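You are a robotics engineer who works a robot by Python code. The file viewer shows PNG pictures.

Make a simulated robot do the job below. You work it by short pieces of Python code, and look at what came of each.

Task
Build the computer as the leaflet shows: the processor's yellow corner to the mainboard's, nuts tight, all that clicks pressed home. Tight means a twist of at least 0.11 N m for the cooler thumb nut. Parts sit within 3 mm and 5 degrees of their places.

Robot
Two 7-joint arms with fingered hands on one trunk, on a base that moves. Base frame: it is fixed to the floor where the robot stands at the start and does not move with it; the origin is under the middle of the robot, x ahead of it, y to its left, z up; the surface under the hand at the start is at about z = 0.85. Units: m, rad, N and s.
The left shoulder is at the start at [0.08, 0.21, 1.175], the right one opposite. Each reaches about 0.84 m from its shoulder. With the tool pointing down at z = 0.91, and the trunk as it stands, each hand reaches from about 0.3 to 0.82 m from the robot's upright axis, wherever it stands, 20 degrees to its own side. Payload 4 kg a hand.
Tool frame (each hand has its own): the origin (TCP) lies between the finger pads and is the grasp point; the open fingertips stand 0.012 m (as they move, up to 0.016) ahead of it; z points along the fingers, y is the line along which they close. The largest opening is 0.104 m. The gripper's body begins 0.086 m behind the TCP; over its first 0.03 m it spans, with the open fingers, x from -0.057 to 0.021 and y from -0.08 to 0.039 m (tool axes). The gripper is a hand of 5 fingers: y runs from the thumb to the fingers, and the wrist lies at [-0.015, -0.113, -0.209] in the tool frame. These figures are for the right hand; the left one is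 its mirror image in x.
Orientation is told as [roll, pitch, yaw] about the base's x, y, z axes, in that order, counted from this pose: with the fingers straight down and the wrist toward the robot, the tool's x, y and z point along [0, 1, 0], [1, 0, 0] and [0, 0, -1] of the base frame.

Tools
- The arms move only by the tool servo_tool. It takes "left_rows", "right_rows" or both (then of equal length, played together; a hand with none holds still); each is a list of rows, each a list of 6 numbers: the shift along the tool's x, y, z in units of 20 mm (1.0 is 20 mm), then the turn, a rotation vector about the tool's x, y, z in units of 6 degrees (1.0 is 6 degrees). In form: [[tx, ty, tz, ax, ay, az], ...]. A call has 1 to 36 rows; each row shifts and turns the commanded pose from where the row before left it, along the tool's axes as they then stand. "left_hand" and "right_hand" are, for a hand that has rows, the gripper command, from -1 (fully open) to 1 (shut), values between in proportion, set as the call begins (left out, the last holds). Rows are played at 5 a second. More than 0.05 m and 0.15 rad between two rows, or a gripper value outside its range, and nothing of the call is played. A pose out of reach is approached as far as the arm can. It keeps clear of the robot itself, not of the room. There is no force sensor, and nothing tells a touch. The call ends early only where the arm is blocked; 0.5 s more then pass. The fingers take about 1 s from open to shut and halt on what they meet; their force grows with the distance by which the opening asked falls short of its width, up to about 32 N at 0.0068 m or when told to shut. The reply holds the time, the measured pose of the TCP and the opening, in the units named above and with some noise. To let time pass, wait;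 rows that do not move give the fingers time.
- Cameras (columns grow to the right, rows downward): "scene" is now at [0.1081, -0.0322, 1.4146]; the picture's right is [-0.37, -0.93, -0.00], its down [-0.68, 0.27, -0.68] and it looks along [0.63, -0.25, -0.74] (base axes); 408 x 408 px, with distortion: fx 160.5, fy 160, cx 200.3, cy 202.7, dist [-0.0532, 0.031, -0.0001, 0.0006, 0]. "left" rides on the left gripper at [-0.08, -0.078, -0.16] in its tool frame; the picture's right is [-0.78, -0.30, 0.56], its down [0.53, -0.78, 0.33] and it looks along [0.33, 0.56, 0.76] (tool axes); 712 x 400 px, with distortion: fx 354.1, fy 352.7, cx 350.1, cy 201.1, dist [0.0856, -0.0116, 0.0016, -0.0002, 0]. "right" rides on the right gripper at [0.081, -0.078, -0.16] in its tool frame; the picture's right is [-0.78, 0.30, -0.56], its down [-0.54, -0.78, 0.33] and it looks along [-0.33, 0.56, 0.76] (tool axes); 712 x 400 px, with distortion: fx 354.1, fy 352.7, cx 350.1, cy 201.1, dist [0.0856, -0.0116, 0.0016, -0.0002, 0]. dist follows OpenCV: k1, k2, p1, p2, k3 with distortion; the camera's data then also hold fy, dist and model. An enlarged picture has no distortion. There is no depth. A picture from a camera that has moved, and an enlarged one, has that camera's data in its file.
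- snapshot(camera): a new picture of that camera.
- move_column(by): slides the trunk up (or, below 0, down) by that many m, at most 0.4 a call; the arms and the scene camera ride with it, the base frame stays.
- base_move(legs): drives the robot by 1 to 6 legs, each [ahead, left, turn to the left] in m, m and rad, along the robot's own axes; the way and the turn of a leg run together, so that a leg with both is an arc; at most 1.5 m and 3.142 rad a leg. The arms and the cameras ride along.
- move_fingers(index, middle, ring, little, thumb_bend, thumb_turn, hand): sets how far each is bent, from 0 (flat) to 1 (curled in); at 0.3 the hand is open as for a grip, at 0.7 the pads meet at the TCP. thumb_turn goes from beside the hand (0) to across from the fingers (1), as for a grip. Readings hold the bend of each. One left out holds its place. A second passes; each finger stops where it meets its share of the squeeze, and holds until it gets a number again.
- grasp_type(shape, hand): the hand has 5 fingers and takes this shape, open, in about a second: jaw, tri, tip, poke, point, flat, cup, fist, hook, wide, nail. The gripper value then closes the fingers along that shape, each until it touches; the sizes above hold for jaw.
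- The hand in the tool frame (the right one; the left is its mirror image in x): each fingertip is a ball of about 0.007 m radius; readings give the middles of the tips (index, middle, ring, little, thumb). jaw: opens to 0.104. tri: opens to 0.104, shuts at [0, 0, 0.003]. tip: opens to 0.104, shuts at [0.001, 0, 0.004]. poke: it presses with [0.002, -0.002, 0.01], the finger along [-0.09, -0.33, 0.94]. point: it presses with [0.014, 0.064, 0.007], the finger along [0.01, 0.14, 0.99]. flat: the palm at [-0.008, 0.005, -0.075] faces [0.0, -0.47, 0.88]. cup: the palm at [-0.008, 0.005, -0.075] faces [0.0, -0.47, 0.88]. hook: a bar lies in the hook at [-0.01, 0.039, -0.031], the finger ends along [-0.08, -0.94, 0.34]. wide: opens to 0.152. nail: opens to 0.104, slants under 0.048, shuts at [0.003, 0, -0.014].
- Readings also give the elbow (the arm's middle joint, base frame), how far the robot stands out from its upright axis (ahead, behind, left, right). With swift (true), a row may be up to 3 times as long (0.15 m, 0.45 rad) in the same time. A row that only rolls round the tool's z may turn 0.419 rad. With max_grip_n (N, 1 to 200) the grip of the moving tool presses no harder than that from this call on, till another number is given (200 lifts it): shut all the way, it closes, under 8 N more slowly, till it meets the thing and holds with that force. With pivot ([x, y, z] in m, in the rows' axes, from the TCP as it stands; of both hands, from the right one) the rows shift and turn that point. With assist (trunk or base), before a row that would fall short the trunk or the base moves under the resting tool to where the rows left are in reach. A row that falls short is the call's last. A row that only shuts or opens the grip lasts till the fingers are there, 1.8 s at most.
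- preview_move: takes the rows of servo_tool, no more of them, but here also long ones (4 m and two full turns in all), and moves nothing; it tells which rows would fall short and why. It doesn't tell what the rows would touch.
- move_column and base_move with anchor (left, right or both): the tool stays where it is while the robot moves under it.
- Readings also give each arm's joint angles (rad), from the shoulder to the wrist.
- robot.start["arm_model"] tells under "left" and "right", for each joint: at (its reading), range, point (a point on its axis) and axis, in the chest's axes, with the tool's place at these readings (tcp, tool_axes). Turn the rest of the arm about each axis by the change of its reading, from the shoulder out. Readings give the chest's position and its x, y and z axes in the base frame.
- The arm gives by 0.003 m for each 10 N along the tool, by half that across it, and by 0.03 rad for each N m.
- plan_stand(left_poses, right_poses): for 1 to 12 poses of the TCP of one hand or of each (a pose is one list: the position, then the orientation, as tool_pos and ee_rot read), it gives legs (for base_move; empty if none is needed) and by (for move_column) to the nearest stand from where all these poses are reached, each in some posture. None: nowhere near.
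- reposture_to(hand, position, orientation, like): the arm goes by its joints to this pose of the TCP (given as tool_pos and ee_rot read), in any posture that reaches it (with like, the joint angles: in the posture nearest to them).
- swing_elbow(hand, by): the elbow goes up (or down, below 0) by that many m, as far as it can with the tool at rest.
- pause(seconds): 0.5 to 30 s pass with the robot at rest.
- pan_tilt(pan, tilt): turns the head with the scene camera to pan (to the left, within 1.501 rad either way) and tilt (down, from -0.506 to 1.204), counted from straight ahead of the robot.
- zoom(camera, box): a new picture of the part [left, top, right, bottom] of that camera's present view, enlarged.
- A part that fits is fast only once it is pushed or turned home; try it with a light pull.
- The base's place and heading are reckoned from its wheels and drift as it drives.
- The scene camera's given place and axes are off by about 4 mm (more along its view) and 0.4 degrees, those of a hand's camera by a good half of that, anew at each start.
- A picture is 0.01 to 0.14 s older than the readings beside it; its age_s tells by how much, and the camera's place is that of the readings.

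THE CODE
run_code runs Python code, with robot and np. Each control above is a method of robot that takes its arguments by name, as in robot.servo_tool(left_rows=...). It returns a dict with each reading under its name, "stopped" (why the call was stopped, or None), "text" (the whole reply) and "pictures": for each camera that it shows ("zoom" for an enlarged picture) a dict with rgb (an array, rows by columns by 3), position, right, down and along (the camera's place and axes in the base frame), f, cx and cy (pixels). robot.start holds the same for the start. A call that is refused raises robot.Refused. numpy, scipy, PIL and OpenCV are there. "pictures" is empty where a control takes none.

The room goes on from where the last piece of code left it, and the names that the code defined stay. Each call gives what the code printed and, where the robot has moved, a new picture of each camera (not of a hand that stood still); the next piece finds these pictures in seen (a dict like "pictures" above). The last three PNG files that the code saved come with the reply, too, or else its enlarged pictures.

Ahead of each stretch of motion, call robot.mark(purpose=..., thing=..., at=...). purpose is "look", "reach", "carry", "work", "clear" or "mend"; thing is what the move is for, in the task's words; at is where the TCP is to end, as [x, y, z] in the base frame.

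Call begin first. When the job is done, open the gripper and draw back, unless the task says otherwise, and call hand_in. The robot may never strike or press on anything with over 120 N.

Request:
begin()

```text
The code runs in /workdir/runs/start0.
t: 0.0
left_tool_pos: [0.5331, -0.0156, 1.0961]
left_ee_rot: [0.003, 0.001, 0.0]
left_gripper_width: 0.1037
left_shape: jaw
left_bend: [0.3, 0.3, 0.3, 0.3, 0.3, 0.97]
left_fingertips: [[-0.0065, 0.0584, 0.0033], [0.0108, 0.0593, 0.0041], [0.0277, 0.0602, -0.0004], [0.043, 0.0566, -0.0189], [-0.0002, -0.0592, 0.0018]]
left_joint angles: [-0.62, 1.157, 0.091, 1.48, -0.454, -2.012, 0.23]
left_elbow: [0.2952, 0.0529, 1.0395]
right_tool_pos: [0.4069, -0.4431, 1.1726]
right_ee_rot: [0.0, 0.002, 0.0]
right_gripper_width: 0.1036
right_shape: jaw
right_bend: [0.3, 0.3, 0.3, 0.3, 0.3, 0.97]
right_fingertips: [[0.0062, 0.0583, 0.0022], [-0.0108, 0.0588, 0.004], [-0.0275, 0.0594, -0.0001], [-0.0429, 0.0571, -0.0191], [0.0002, -0.0591, 0.0017]]
right_joint angles: [1.267, 1.433, -0.478, 1.618, 1.269, -2.014, 0.072]
right_elbow: [0.1585, -0.4931, 1.1165]
trunk travel left (down, up): [-0.55, 0.29]
robot x, y, heading: [-0.0004, -0.0004, 0.005]
stands out: [0.608, 0.27, 0.298, 0.556]
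chest position: [0.0034, -0.0008, 1.1741]
chest axes: [[1.0, 0.0, -0.0024], [0.0, 1.0, 0.0018], [0.0024, -0.0018, 1.0]]
head pan, tilt: [-0.379, 0.824]
at 0 s; pictures: scene, right, left
```

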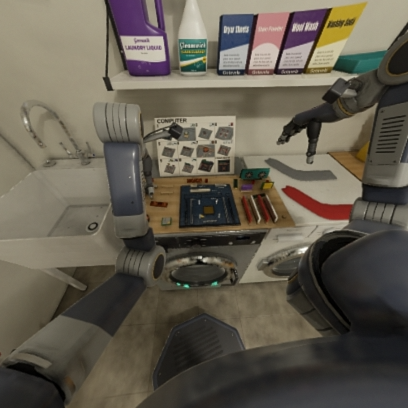

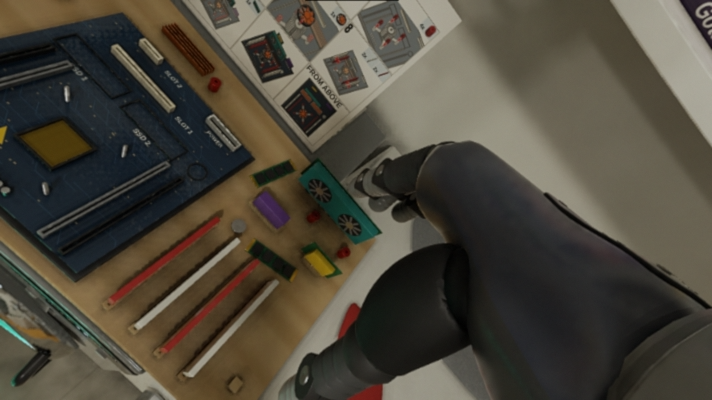

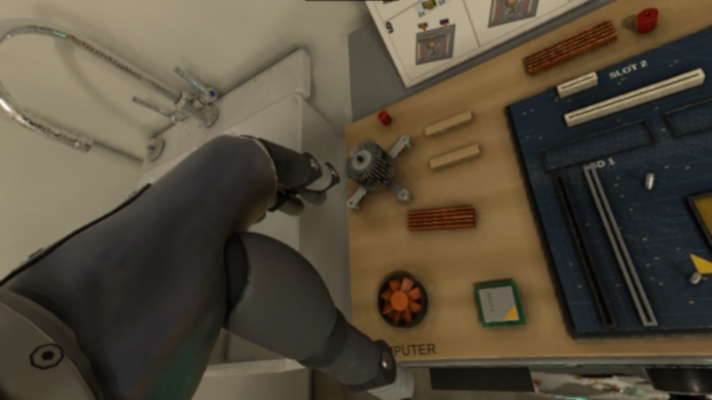

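```python
from PIL import Image
import cv2, json
print(robot.start.keys())
print({k:(v if k!='rgb' else v.shape) for k,v in robot.start['pictures']['scene'].items()})
print(robot.start['arm_model'])
r=robot.zoom(camera='scene',box=[150,110,240,180])
print(r['text'])
print({k:(v if k!='rgb' else v.shape) for k,v in r['pictures']['zoom'].items()})
r=robot.zoom(camera='scene',box=[140,160,300,250])
```

```text
dict_keys(['stopped', 'text', 't', 'left_tool_pos', 'left_ee_rot', 'left_gripper_width', 'left_shape', 'left_bend', 'left_fingertips', 'left_joint angles', 'left_elbow', 'right_tool_pos', 'right_ee_rot', 'right_gripper_width', 'right_shape', 'right_bend', 'right_fingertips', 'right_joint angles', 'right_elbow', 'trunk travel left (down, up)', 'robot x, y, heading', 'stands out', 'chest position', 'chest axes', 'head pan, tilt', 'pictures', 'arm_model'])
{'position': array([ 0.1081, -0.0322,  1.4146]), 'right': array([-3.694e-01, -9.293e-01, -8.000e-04]), 'down': array([-0.6834,  0.2722, -0.6774]), 'along': array([ 0.6297, -0.2497, -0.7356]), 'f': 160.5, 'cx': 200.3, 'cy': 202.7, 'fy': 160.0, 'dist': array([-0.0532,  0.031 , -0.0001,  0.0006,  0.    ]), 'model': 'radial', 'age_s': 0.127, 'rgb': (408, 408, 3)}
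{'left': {'at': [-0.61924, 1.15733, 0.09093, 1.47986, -0.45379, -2.01271, 0.23056], 'range': [[-1.8675, 1.8675], [-1.15192, 2.16421], [-2.56563, 2.56563], [0.03491, 2.56563], [-2.86234, 2.86234], [-2.00713, 2.00713], [-3.00197, 3.00197]], 'point': [[0.077, 0.2122, 0.0699], [0.0772, 0.2121, -0.0001], [0.1444, 0.1642, -0.036], [0.2936, 0.0556, -0.1381], [0.3219, 0.0463, -0.0446], [0.4122, 0.0046, 0.1335], [0.4545, 0.0045, 0.0777]], 'axis': [[-0.0024, 0.0018, 1.0], [-0.5804, -0.8144, 0.0001], [-0.7467, 0.5322, 0.399], [-0.5485, -0.832, 0.0833], [-0.4425, 0.2043, -0.8732], [-0.182, -0.9739, -0.1356], [-0.6046, 0.002, 0.7966]], 'slides': [False, False, False, False, False, False, False], 'tcp': [0.5264, -0.0109, -0.0753], 'tool_axes': [[0.0, 1.0, -0.0026], [1.0, 0.0, 0.0034], [0.0034, -0.0026, -1.0]]}, 'right': {'at': [1.26746, 1.43204, -0.47752, 1.61862, 1.26833, -2.01376, 0.07138], 'range': [[-1.8675, 1.8675], [-1.15192, 2.16421], [-2.56563, 2.56563], [0.03491, 2.56563], [-2.86234, 2.86234], [-2.00713, 2.00713], [-3.00197, 3.00197]], 'point': [[0.077, -0.2078, 0.0707], [0.0772, -0.2079, 0.0007], [0.1038, -0.293, -0.0116], [0.1566, -0.4919, -0.0577], [0.1942, -0.4667, 0.0292], [0.2877, -0.453, 0.21], [0.3301, -0.4532, 0.1543]], 'axis': [[0.0024, -0.0018, -1.0], [-0.9543, -0.2988, -0.0018], [0.2962, -0.9454, -0.1359], [-0.8297, -0.3252, 0.4537], [0.4585, 0.0668, 0.8862], [0.0568, -0.9973, 0.0458], [0.6048, -0.0021, -0.7964]], 'slides': [False, False, False, False, False, False, False], 'tcp': [0.402, -0.4386, 0.0012], 'tool_axes': [[0.0, 1.0, -0.0026], [1.0, 0.0, 0.0038], [0.0038, -0.0026, -1.0]]}}
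4.46 times; it has an f, cx and cy of its own
{'position': array([ 0.1081, -0.0322,  1.4146]), 'right': array([-3.694e-01, -9.293e-01, -8.000e-04]), 'down': array([-0.6834,  0.2722, -0.6774]), 'along': array([ 0.6297, -0.2497, -0.7356]), 'f': 715.4, 'cx': 228.4, 'cy': 465.7, 'age_s': 0.127, 'rgb': (408, 408, 3)}
at 0 s; pictures: 002_zoom.png, 003_zoom.png
```

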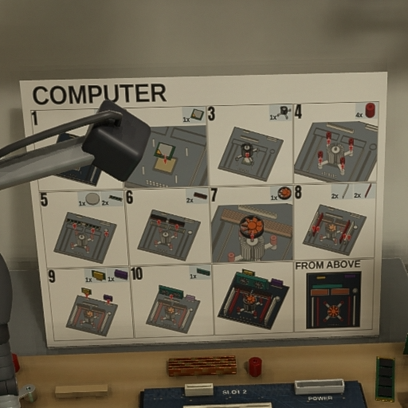

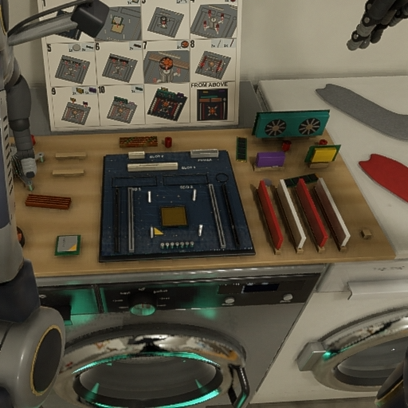

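```python
import os
def zs(cam,box,name=None,scale=2):
    r=robot.zoom(camera=cam,box=box)
    p=r['pictures']['zoom']
    if name:
        im=Image.fromarray(p['rgb'])
        im=im.resize((int(im.width*scale),int(im.height*scale)),Image.BICUBIC)
        im.save(name)
    return p
p=zs('scene',[154,130,196,172],'a.png',2.5)
p=zs('scene',[194,130,236,172],'b.png',2.5)
p=zs('scene',[154,150,196,192],'c.png',2.5)
print(p['rgb'].shape,p['f'])
```

```text
(408, 408, 3) 1536.9
at 0 s; pictures: a.png, b.png, c.png
```

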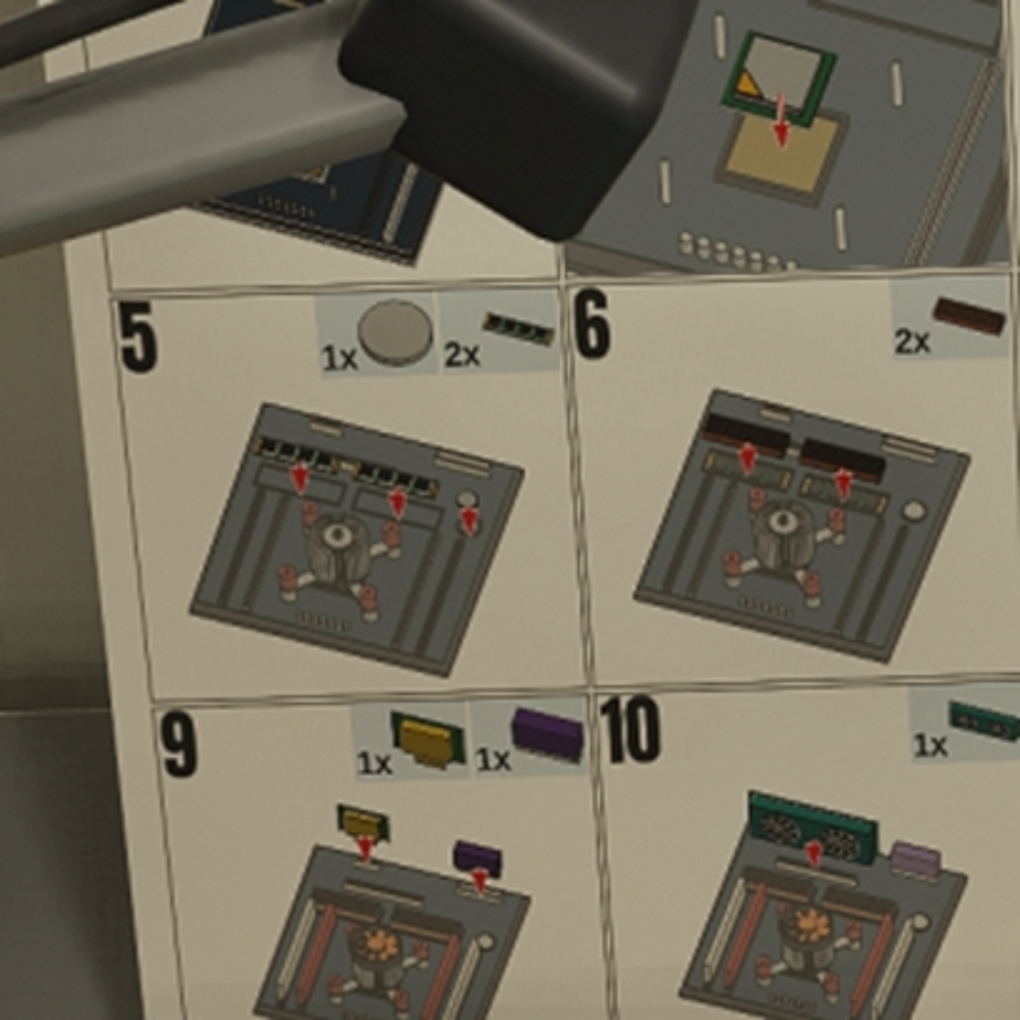

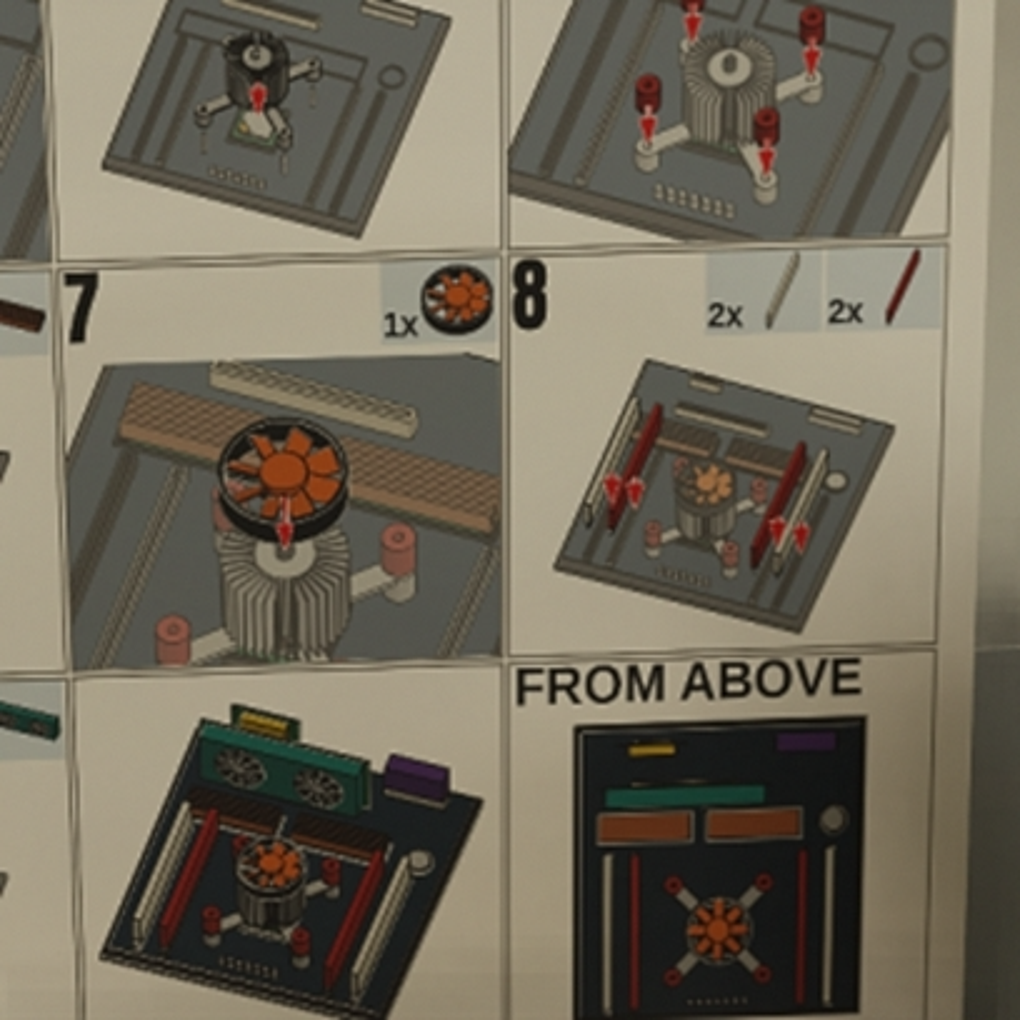

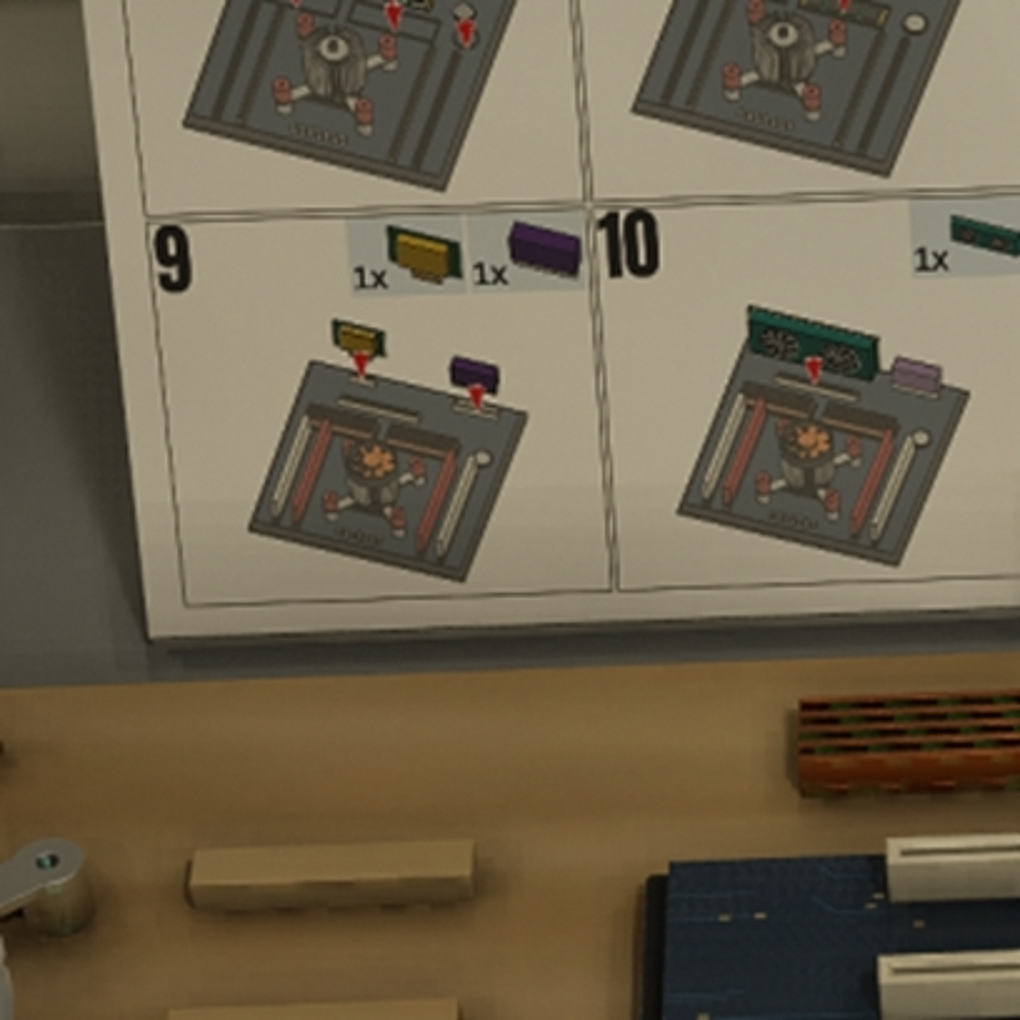

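```python
p=zs('scene',[172,114,240,182],'a.png',3)
p=zs('scene',[176,172,244,240],'b.png',3)
p=zs('scene',[228,158,296,226],'c.png',3)
```

```text
at 0 s; pictures: a.png, b.png, c.png
```

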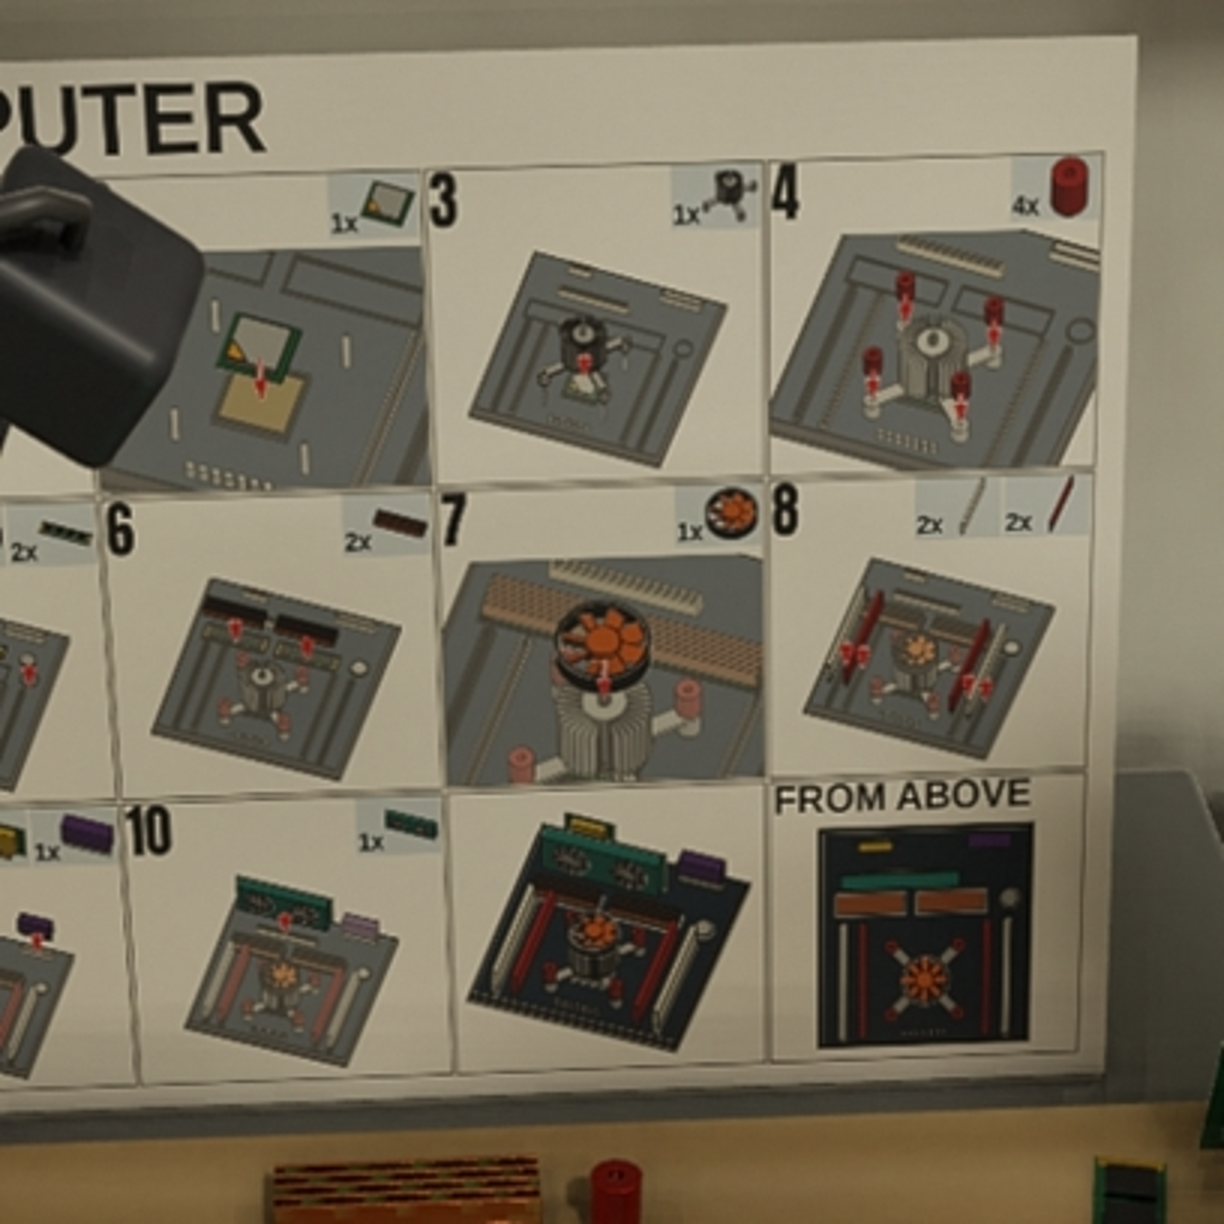

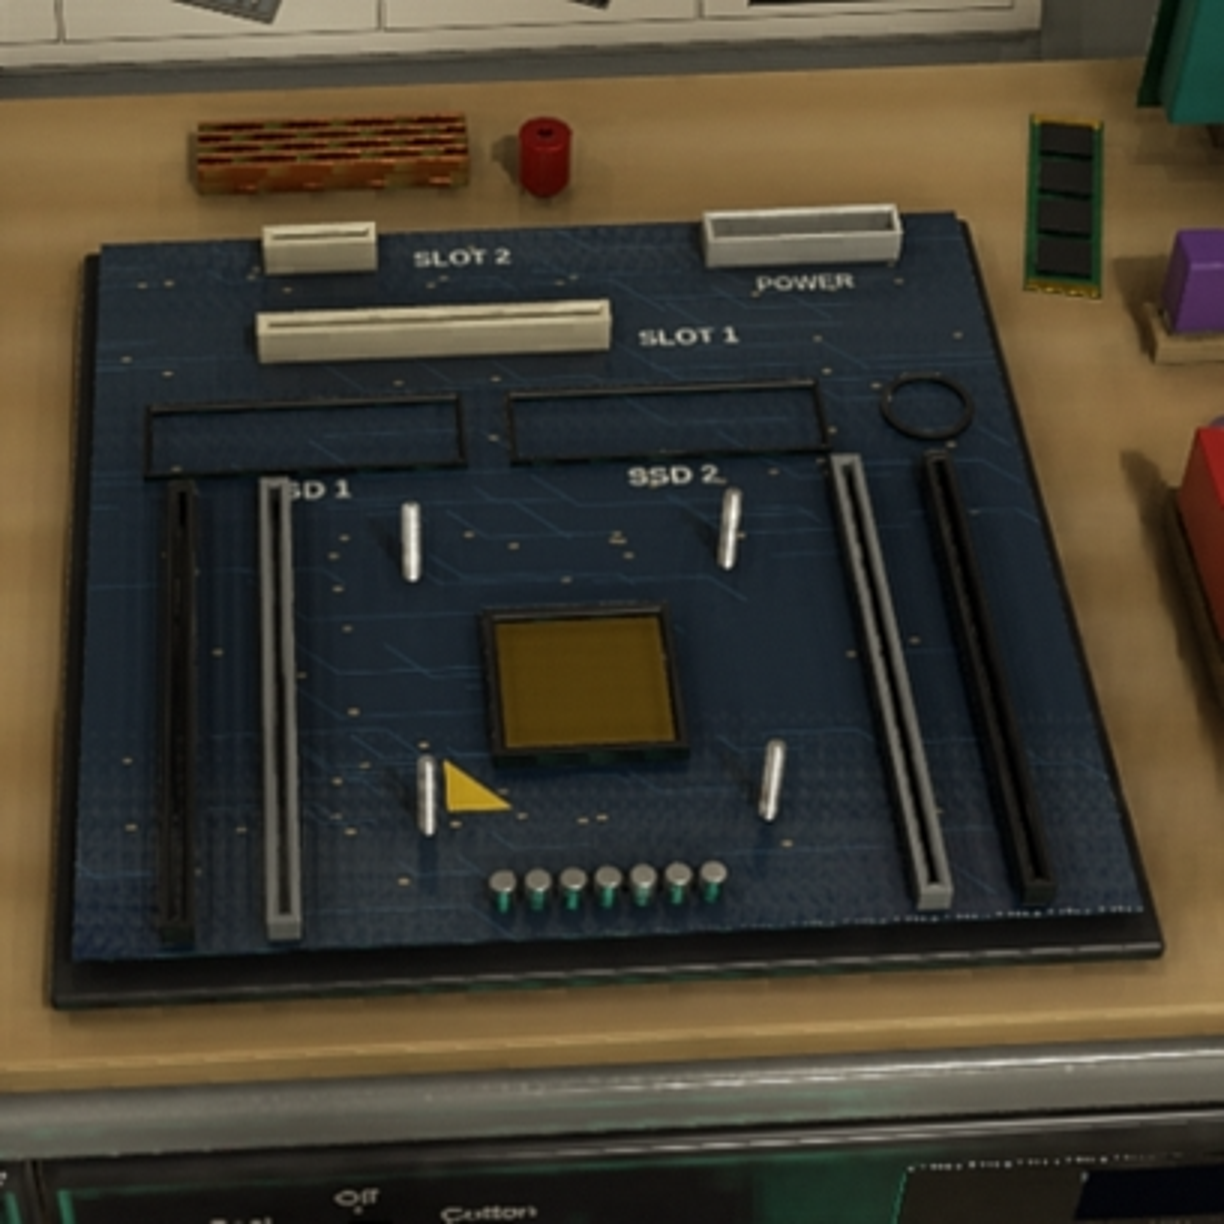

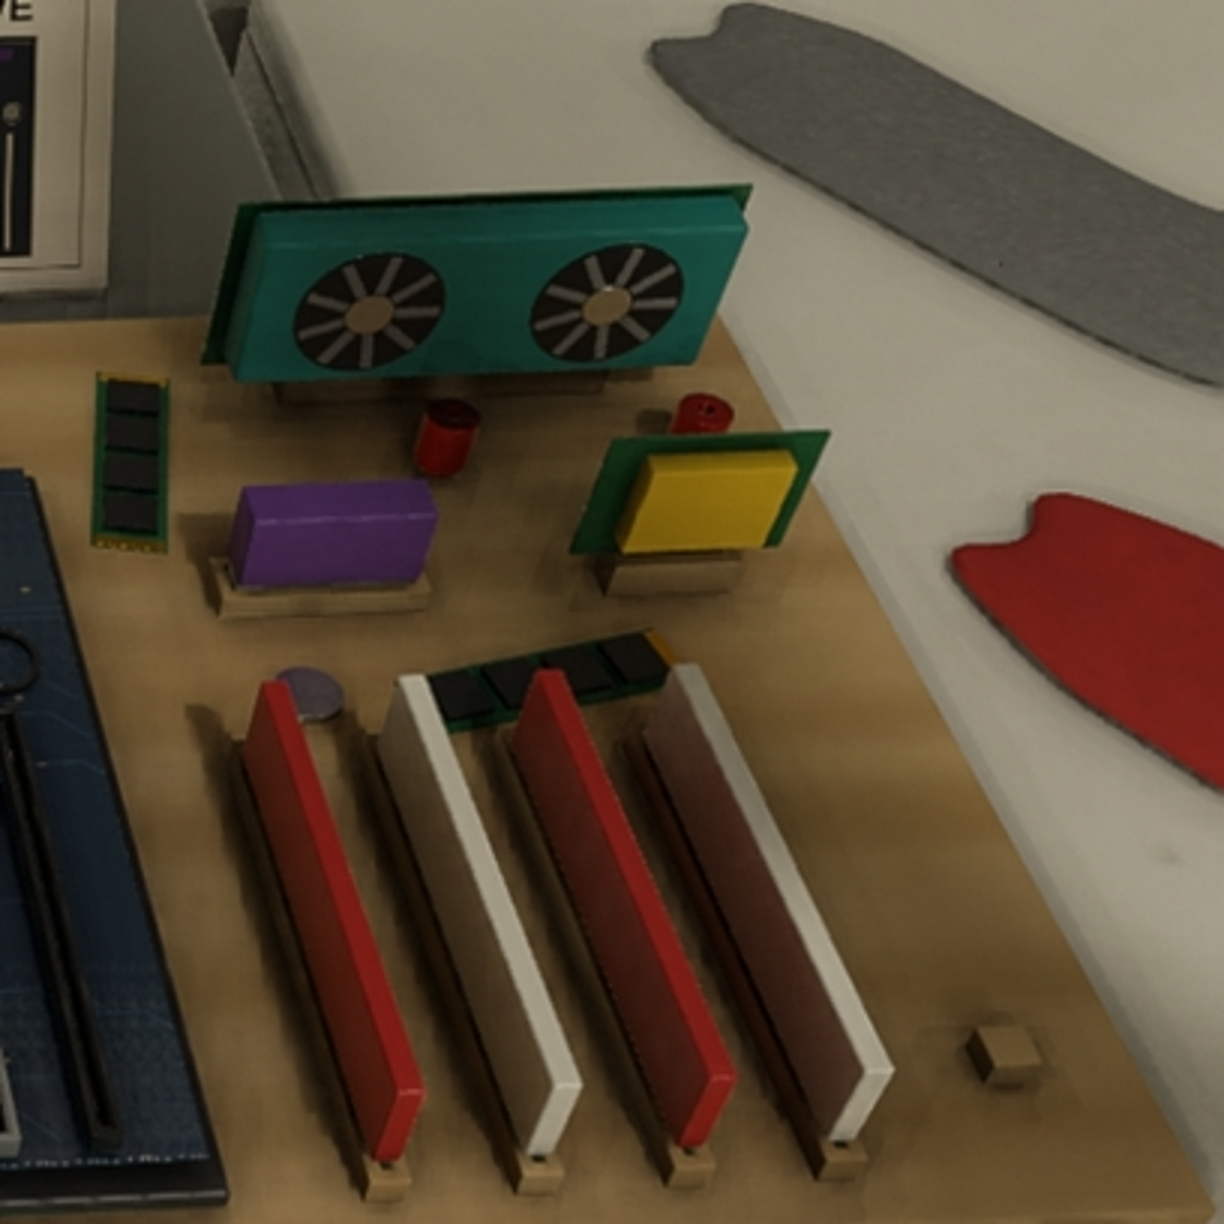

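```python
store={}
def keep(name,p):
    store[name]=p; return p
keep('s_board',zs('scene',[176,172,244,240]))
keep('s_right',zs('scene',[228,158,296,226]))
keep('s_left',zs('scene',[128,165,196,233],'a.png',3))
p=keep('l1',zs('left',[330,90,560,220],'b.png',2))
p=keep('l2',zs('left',[350,200,600,340],'c.png',2))
print({k:(v if k!='rgb' else v.shape) for k,v in p.items()})
```

```text
{'position': array([ 0.453 , -0.0966,  1.2558]), 'right': array([-0.2968, -0.7764, -0.5559]), 'down': array([-0.7775,  0.5345, -0.3314]), 'along': array([ 0.5544,  0.3338, -0.7624]), 'f': 1014.6, 'cx': 10.7, 'cy': 3.7, 'age_s': 0.126, 'rgb': (398, 712, 3)}
at 0 s; pictures: a.png, b.png, c.png
```

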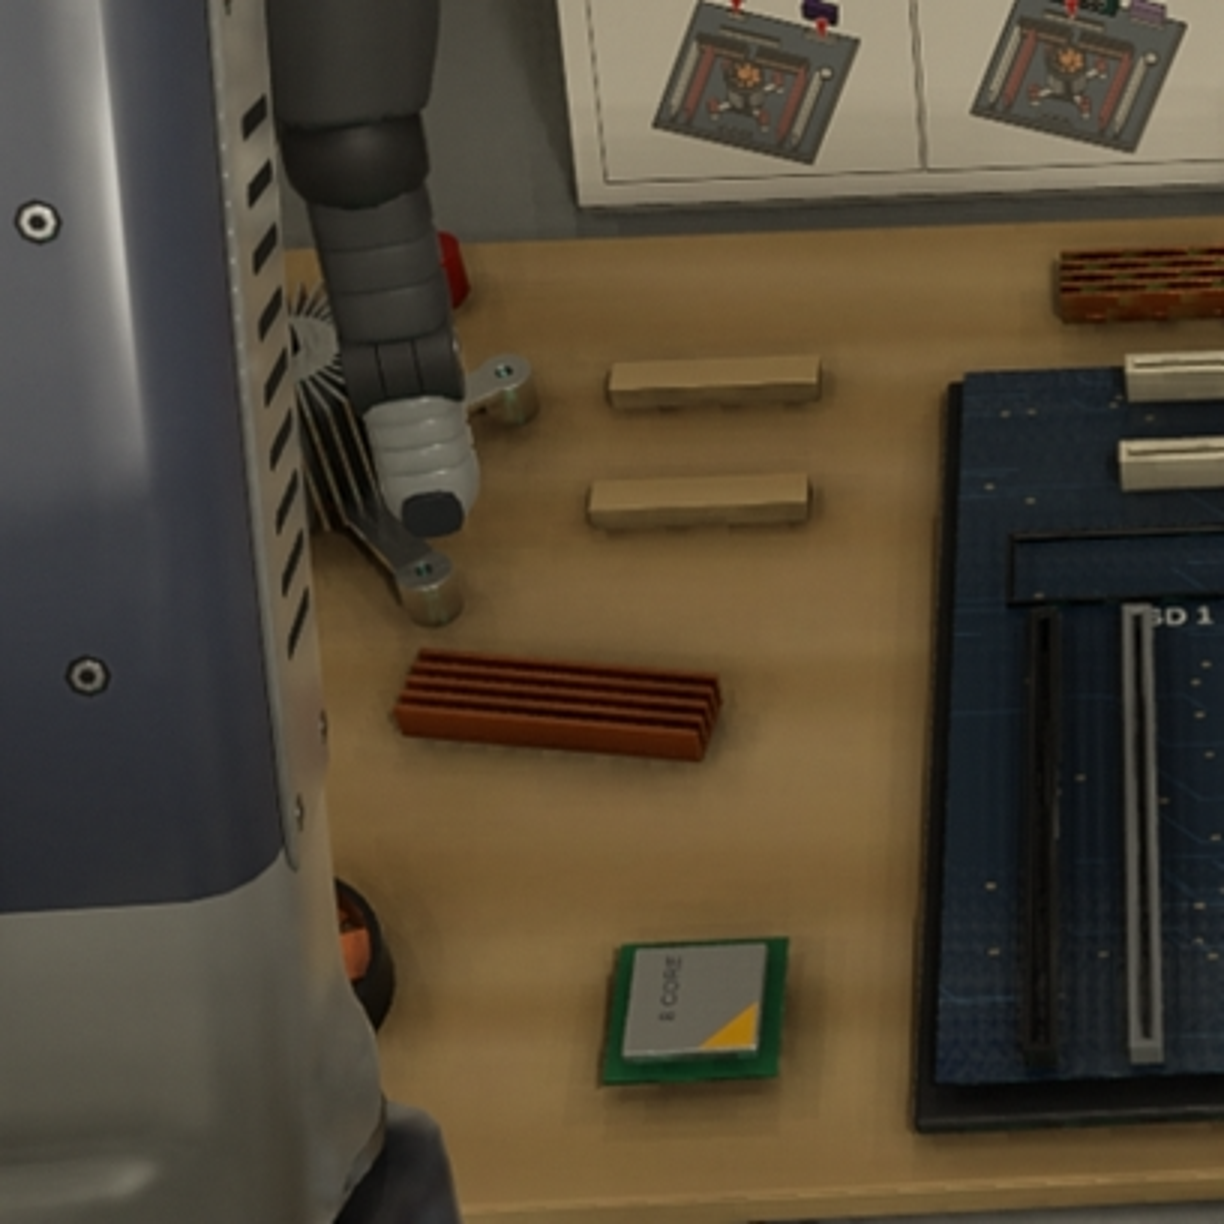

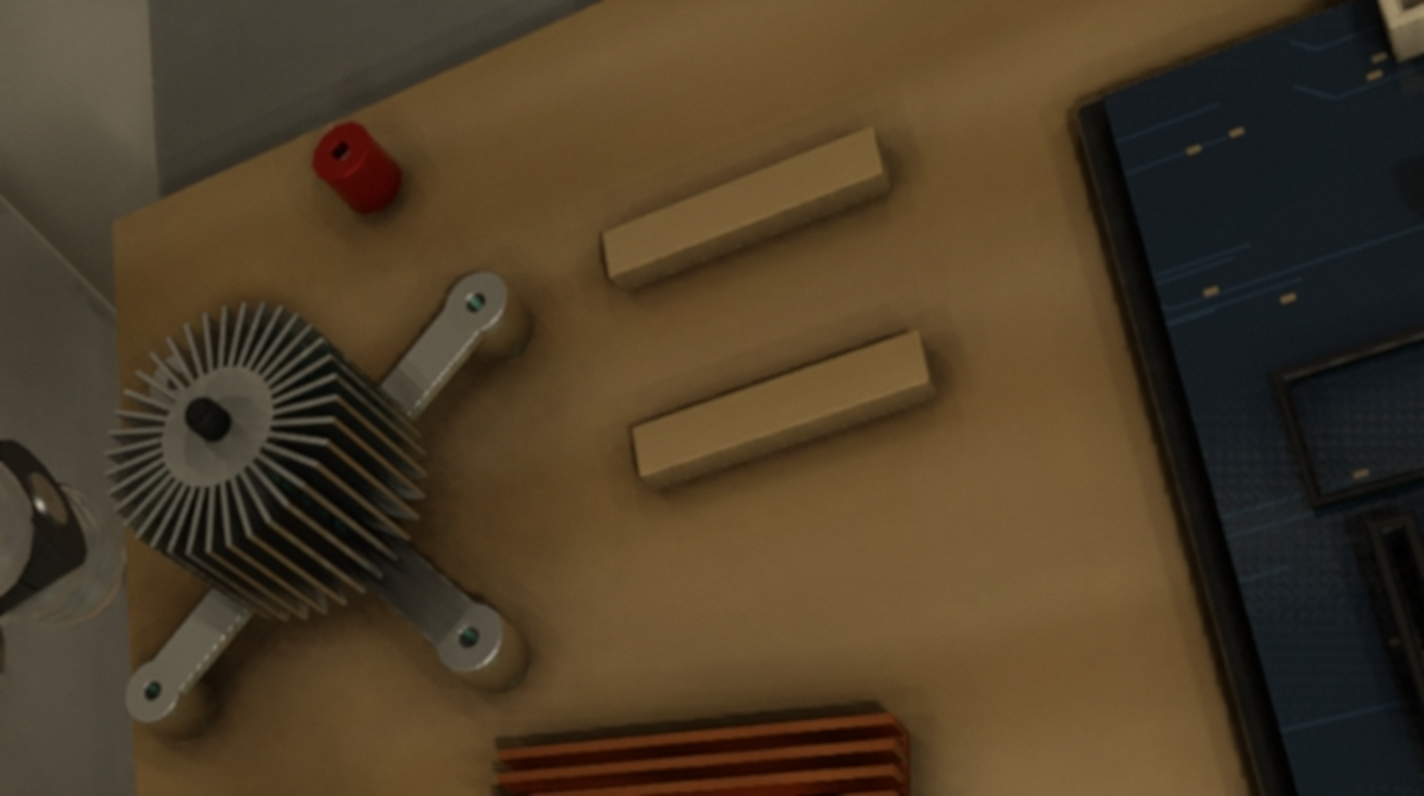

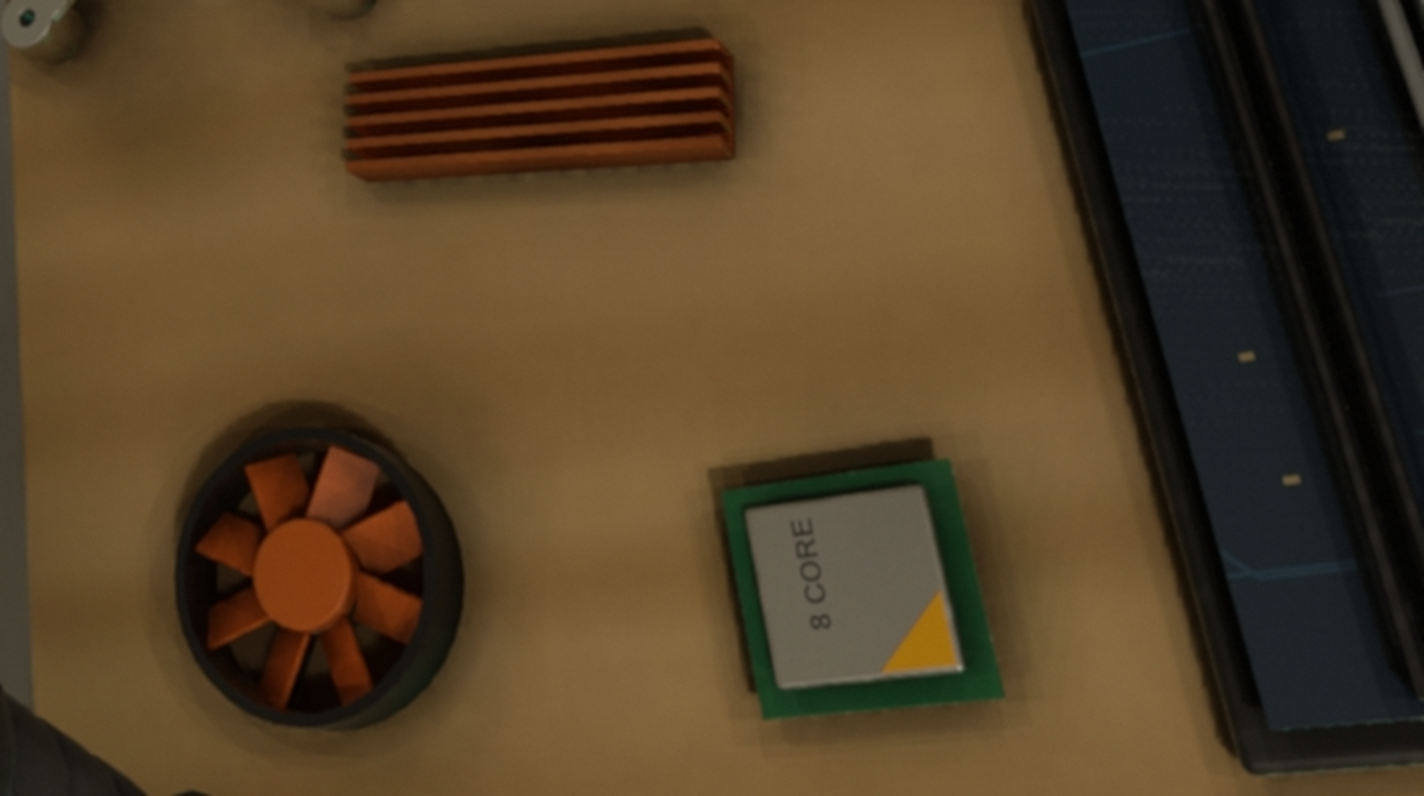

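```python
p=keep('r1',zs('right',[200,130,400,300],'a.png',2.5))
p=keep('r2',zs('right',[80,190,330,400],'b.png',2.5))
p=keep('r3',zs('right',[0,0,270,280],'c.png',2.5))
print({k:(v if k!='rgb' else v.shape) for k,v in p.items()})
```

```text
{'position': array([ 0.3297, -0.361 ,  1.3313]), 'right': array([ 0.2957, -0.7764,  0.5565]), 'down': array([-0.7771, -0.5343, -0.3326]), 'along': array([ 0.5557, -0.3341, -0.7614]), 'f': 511.9, 'cx': 510.1, 'cy': 284.2, 'age_s': 0.102, 'rgb': (398, 712, 3)}
at 0 s; pictures: a.png, b.png, c.png
```

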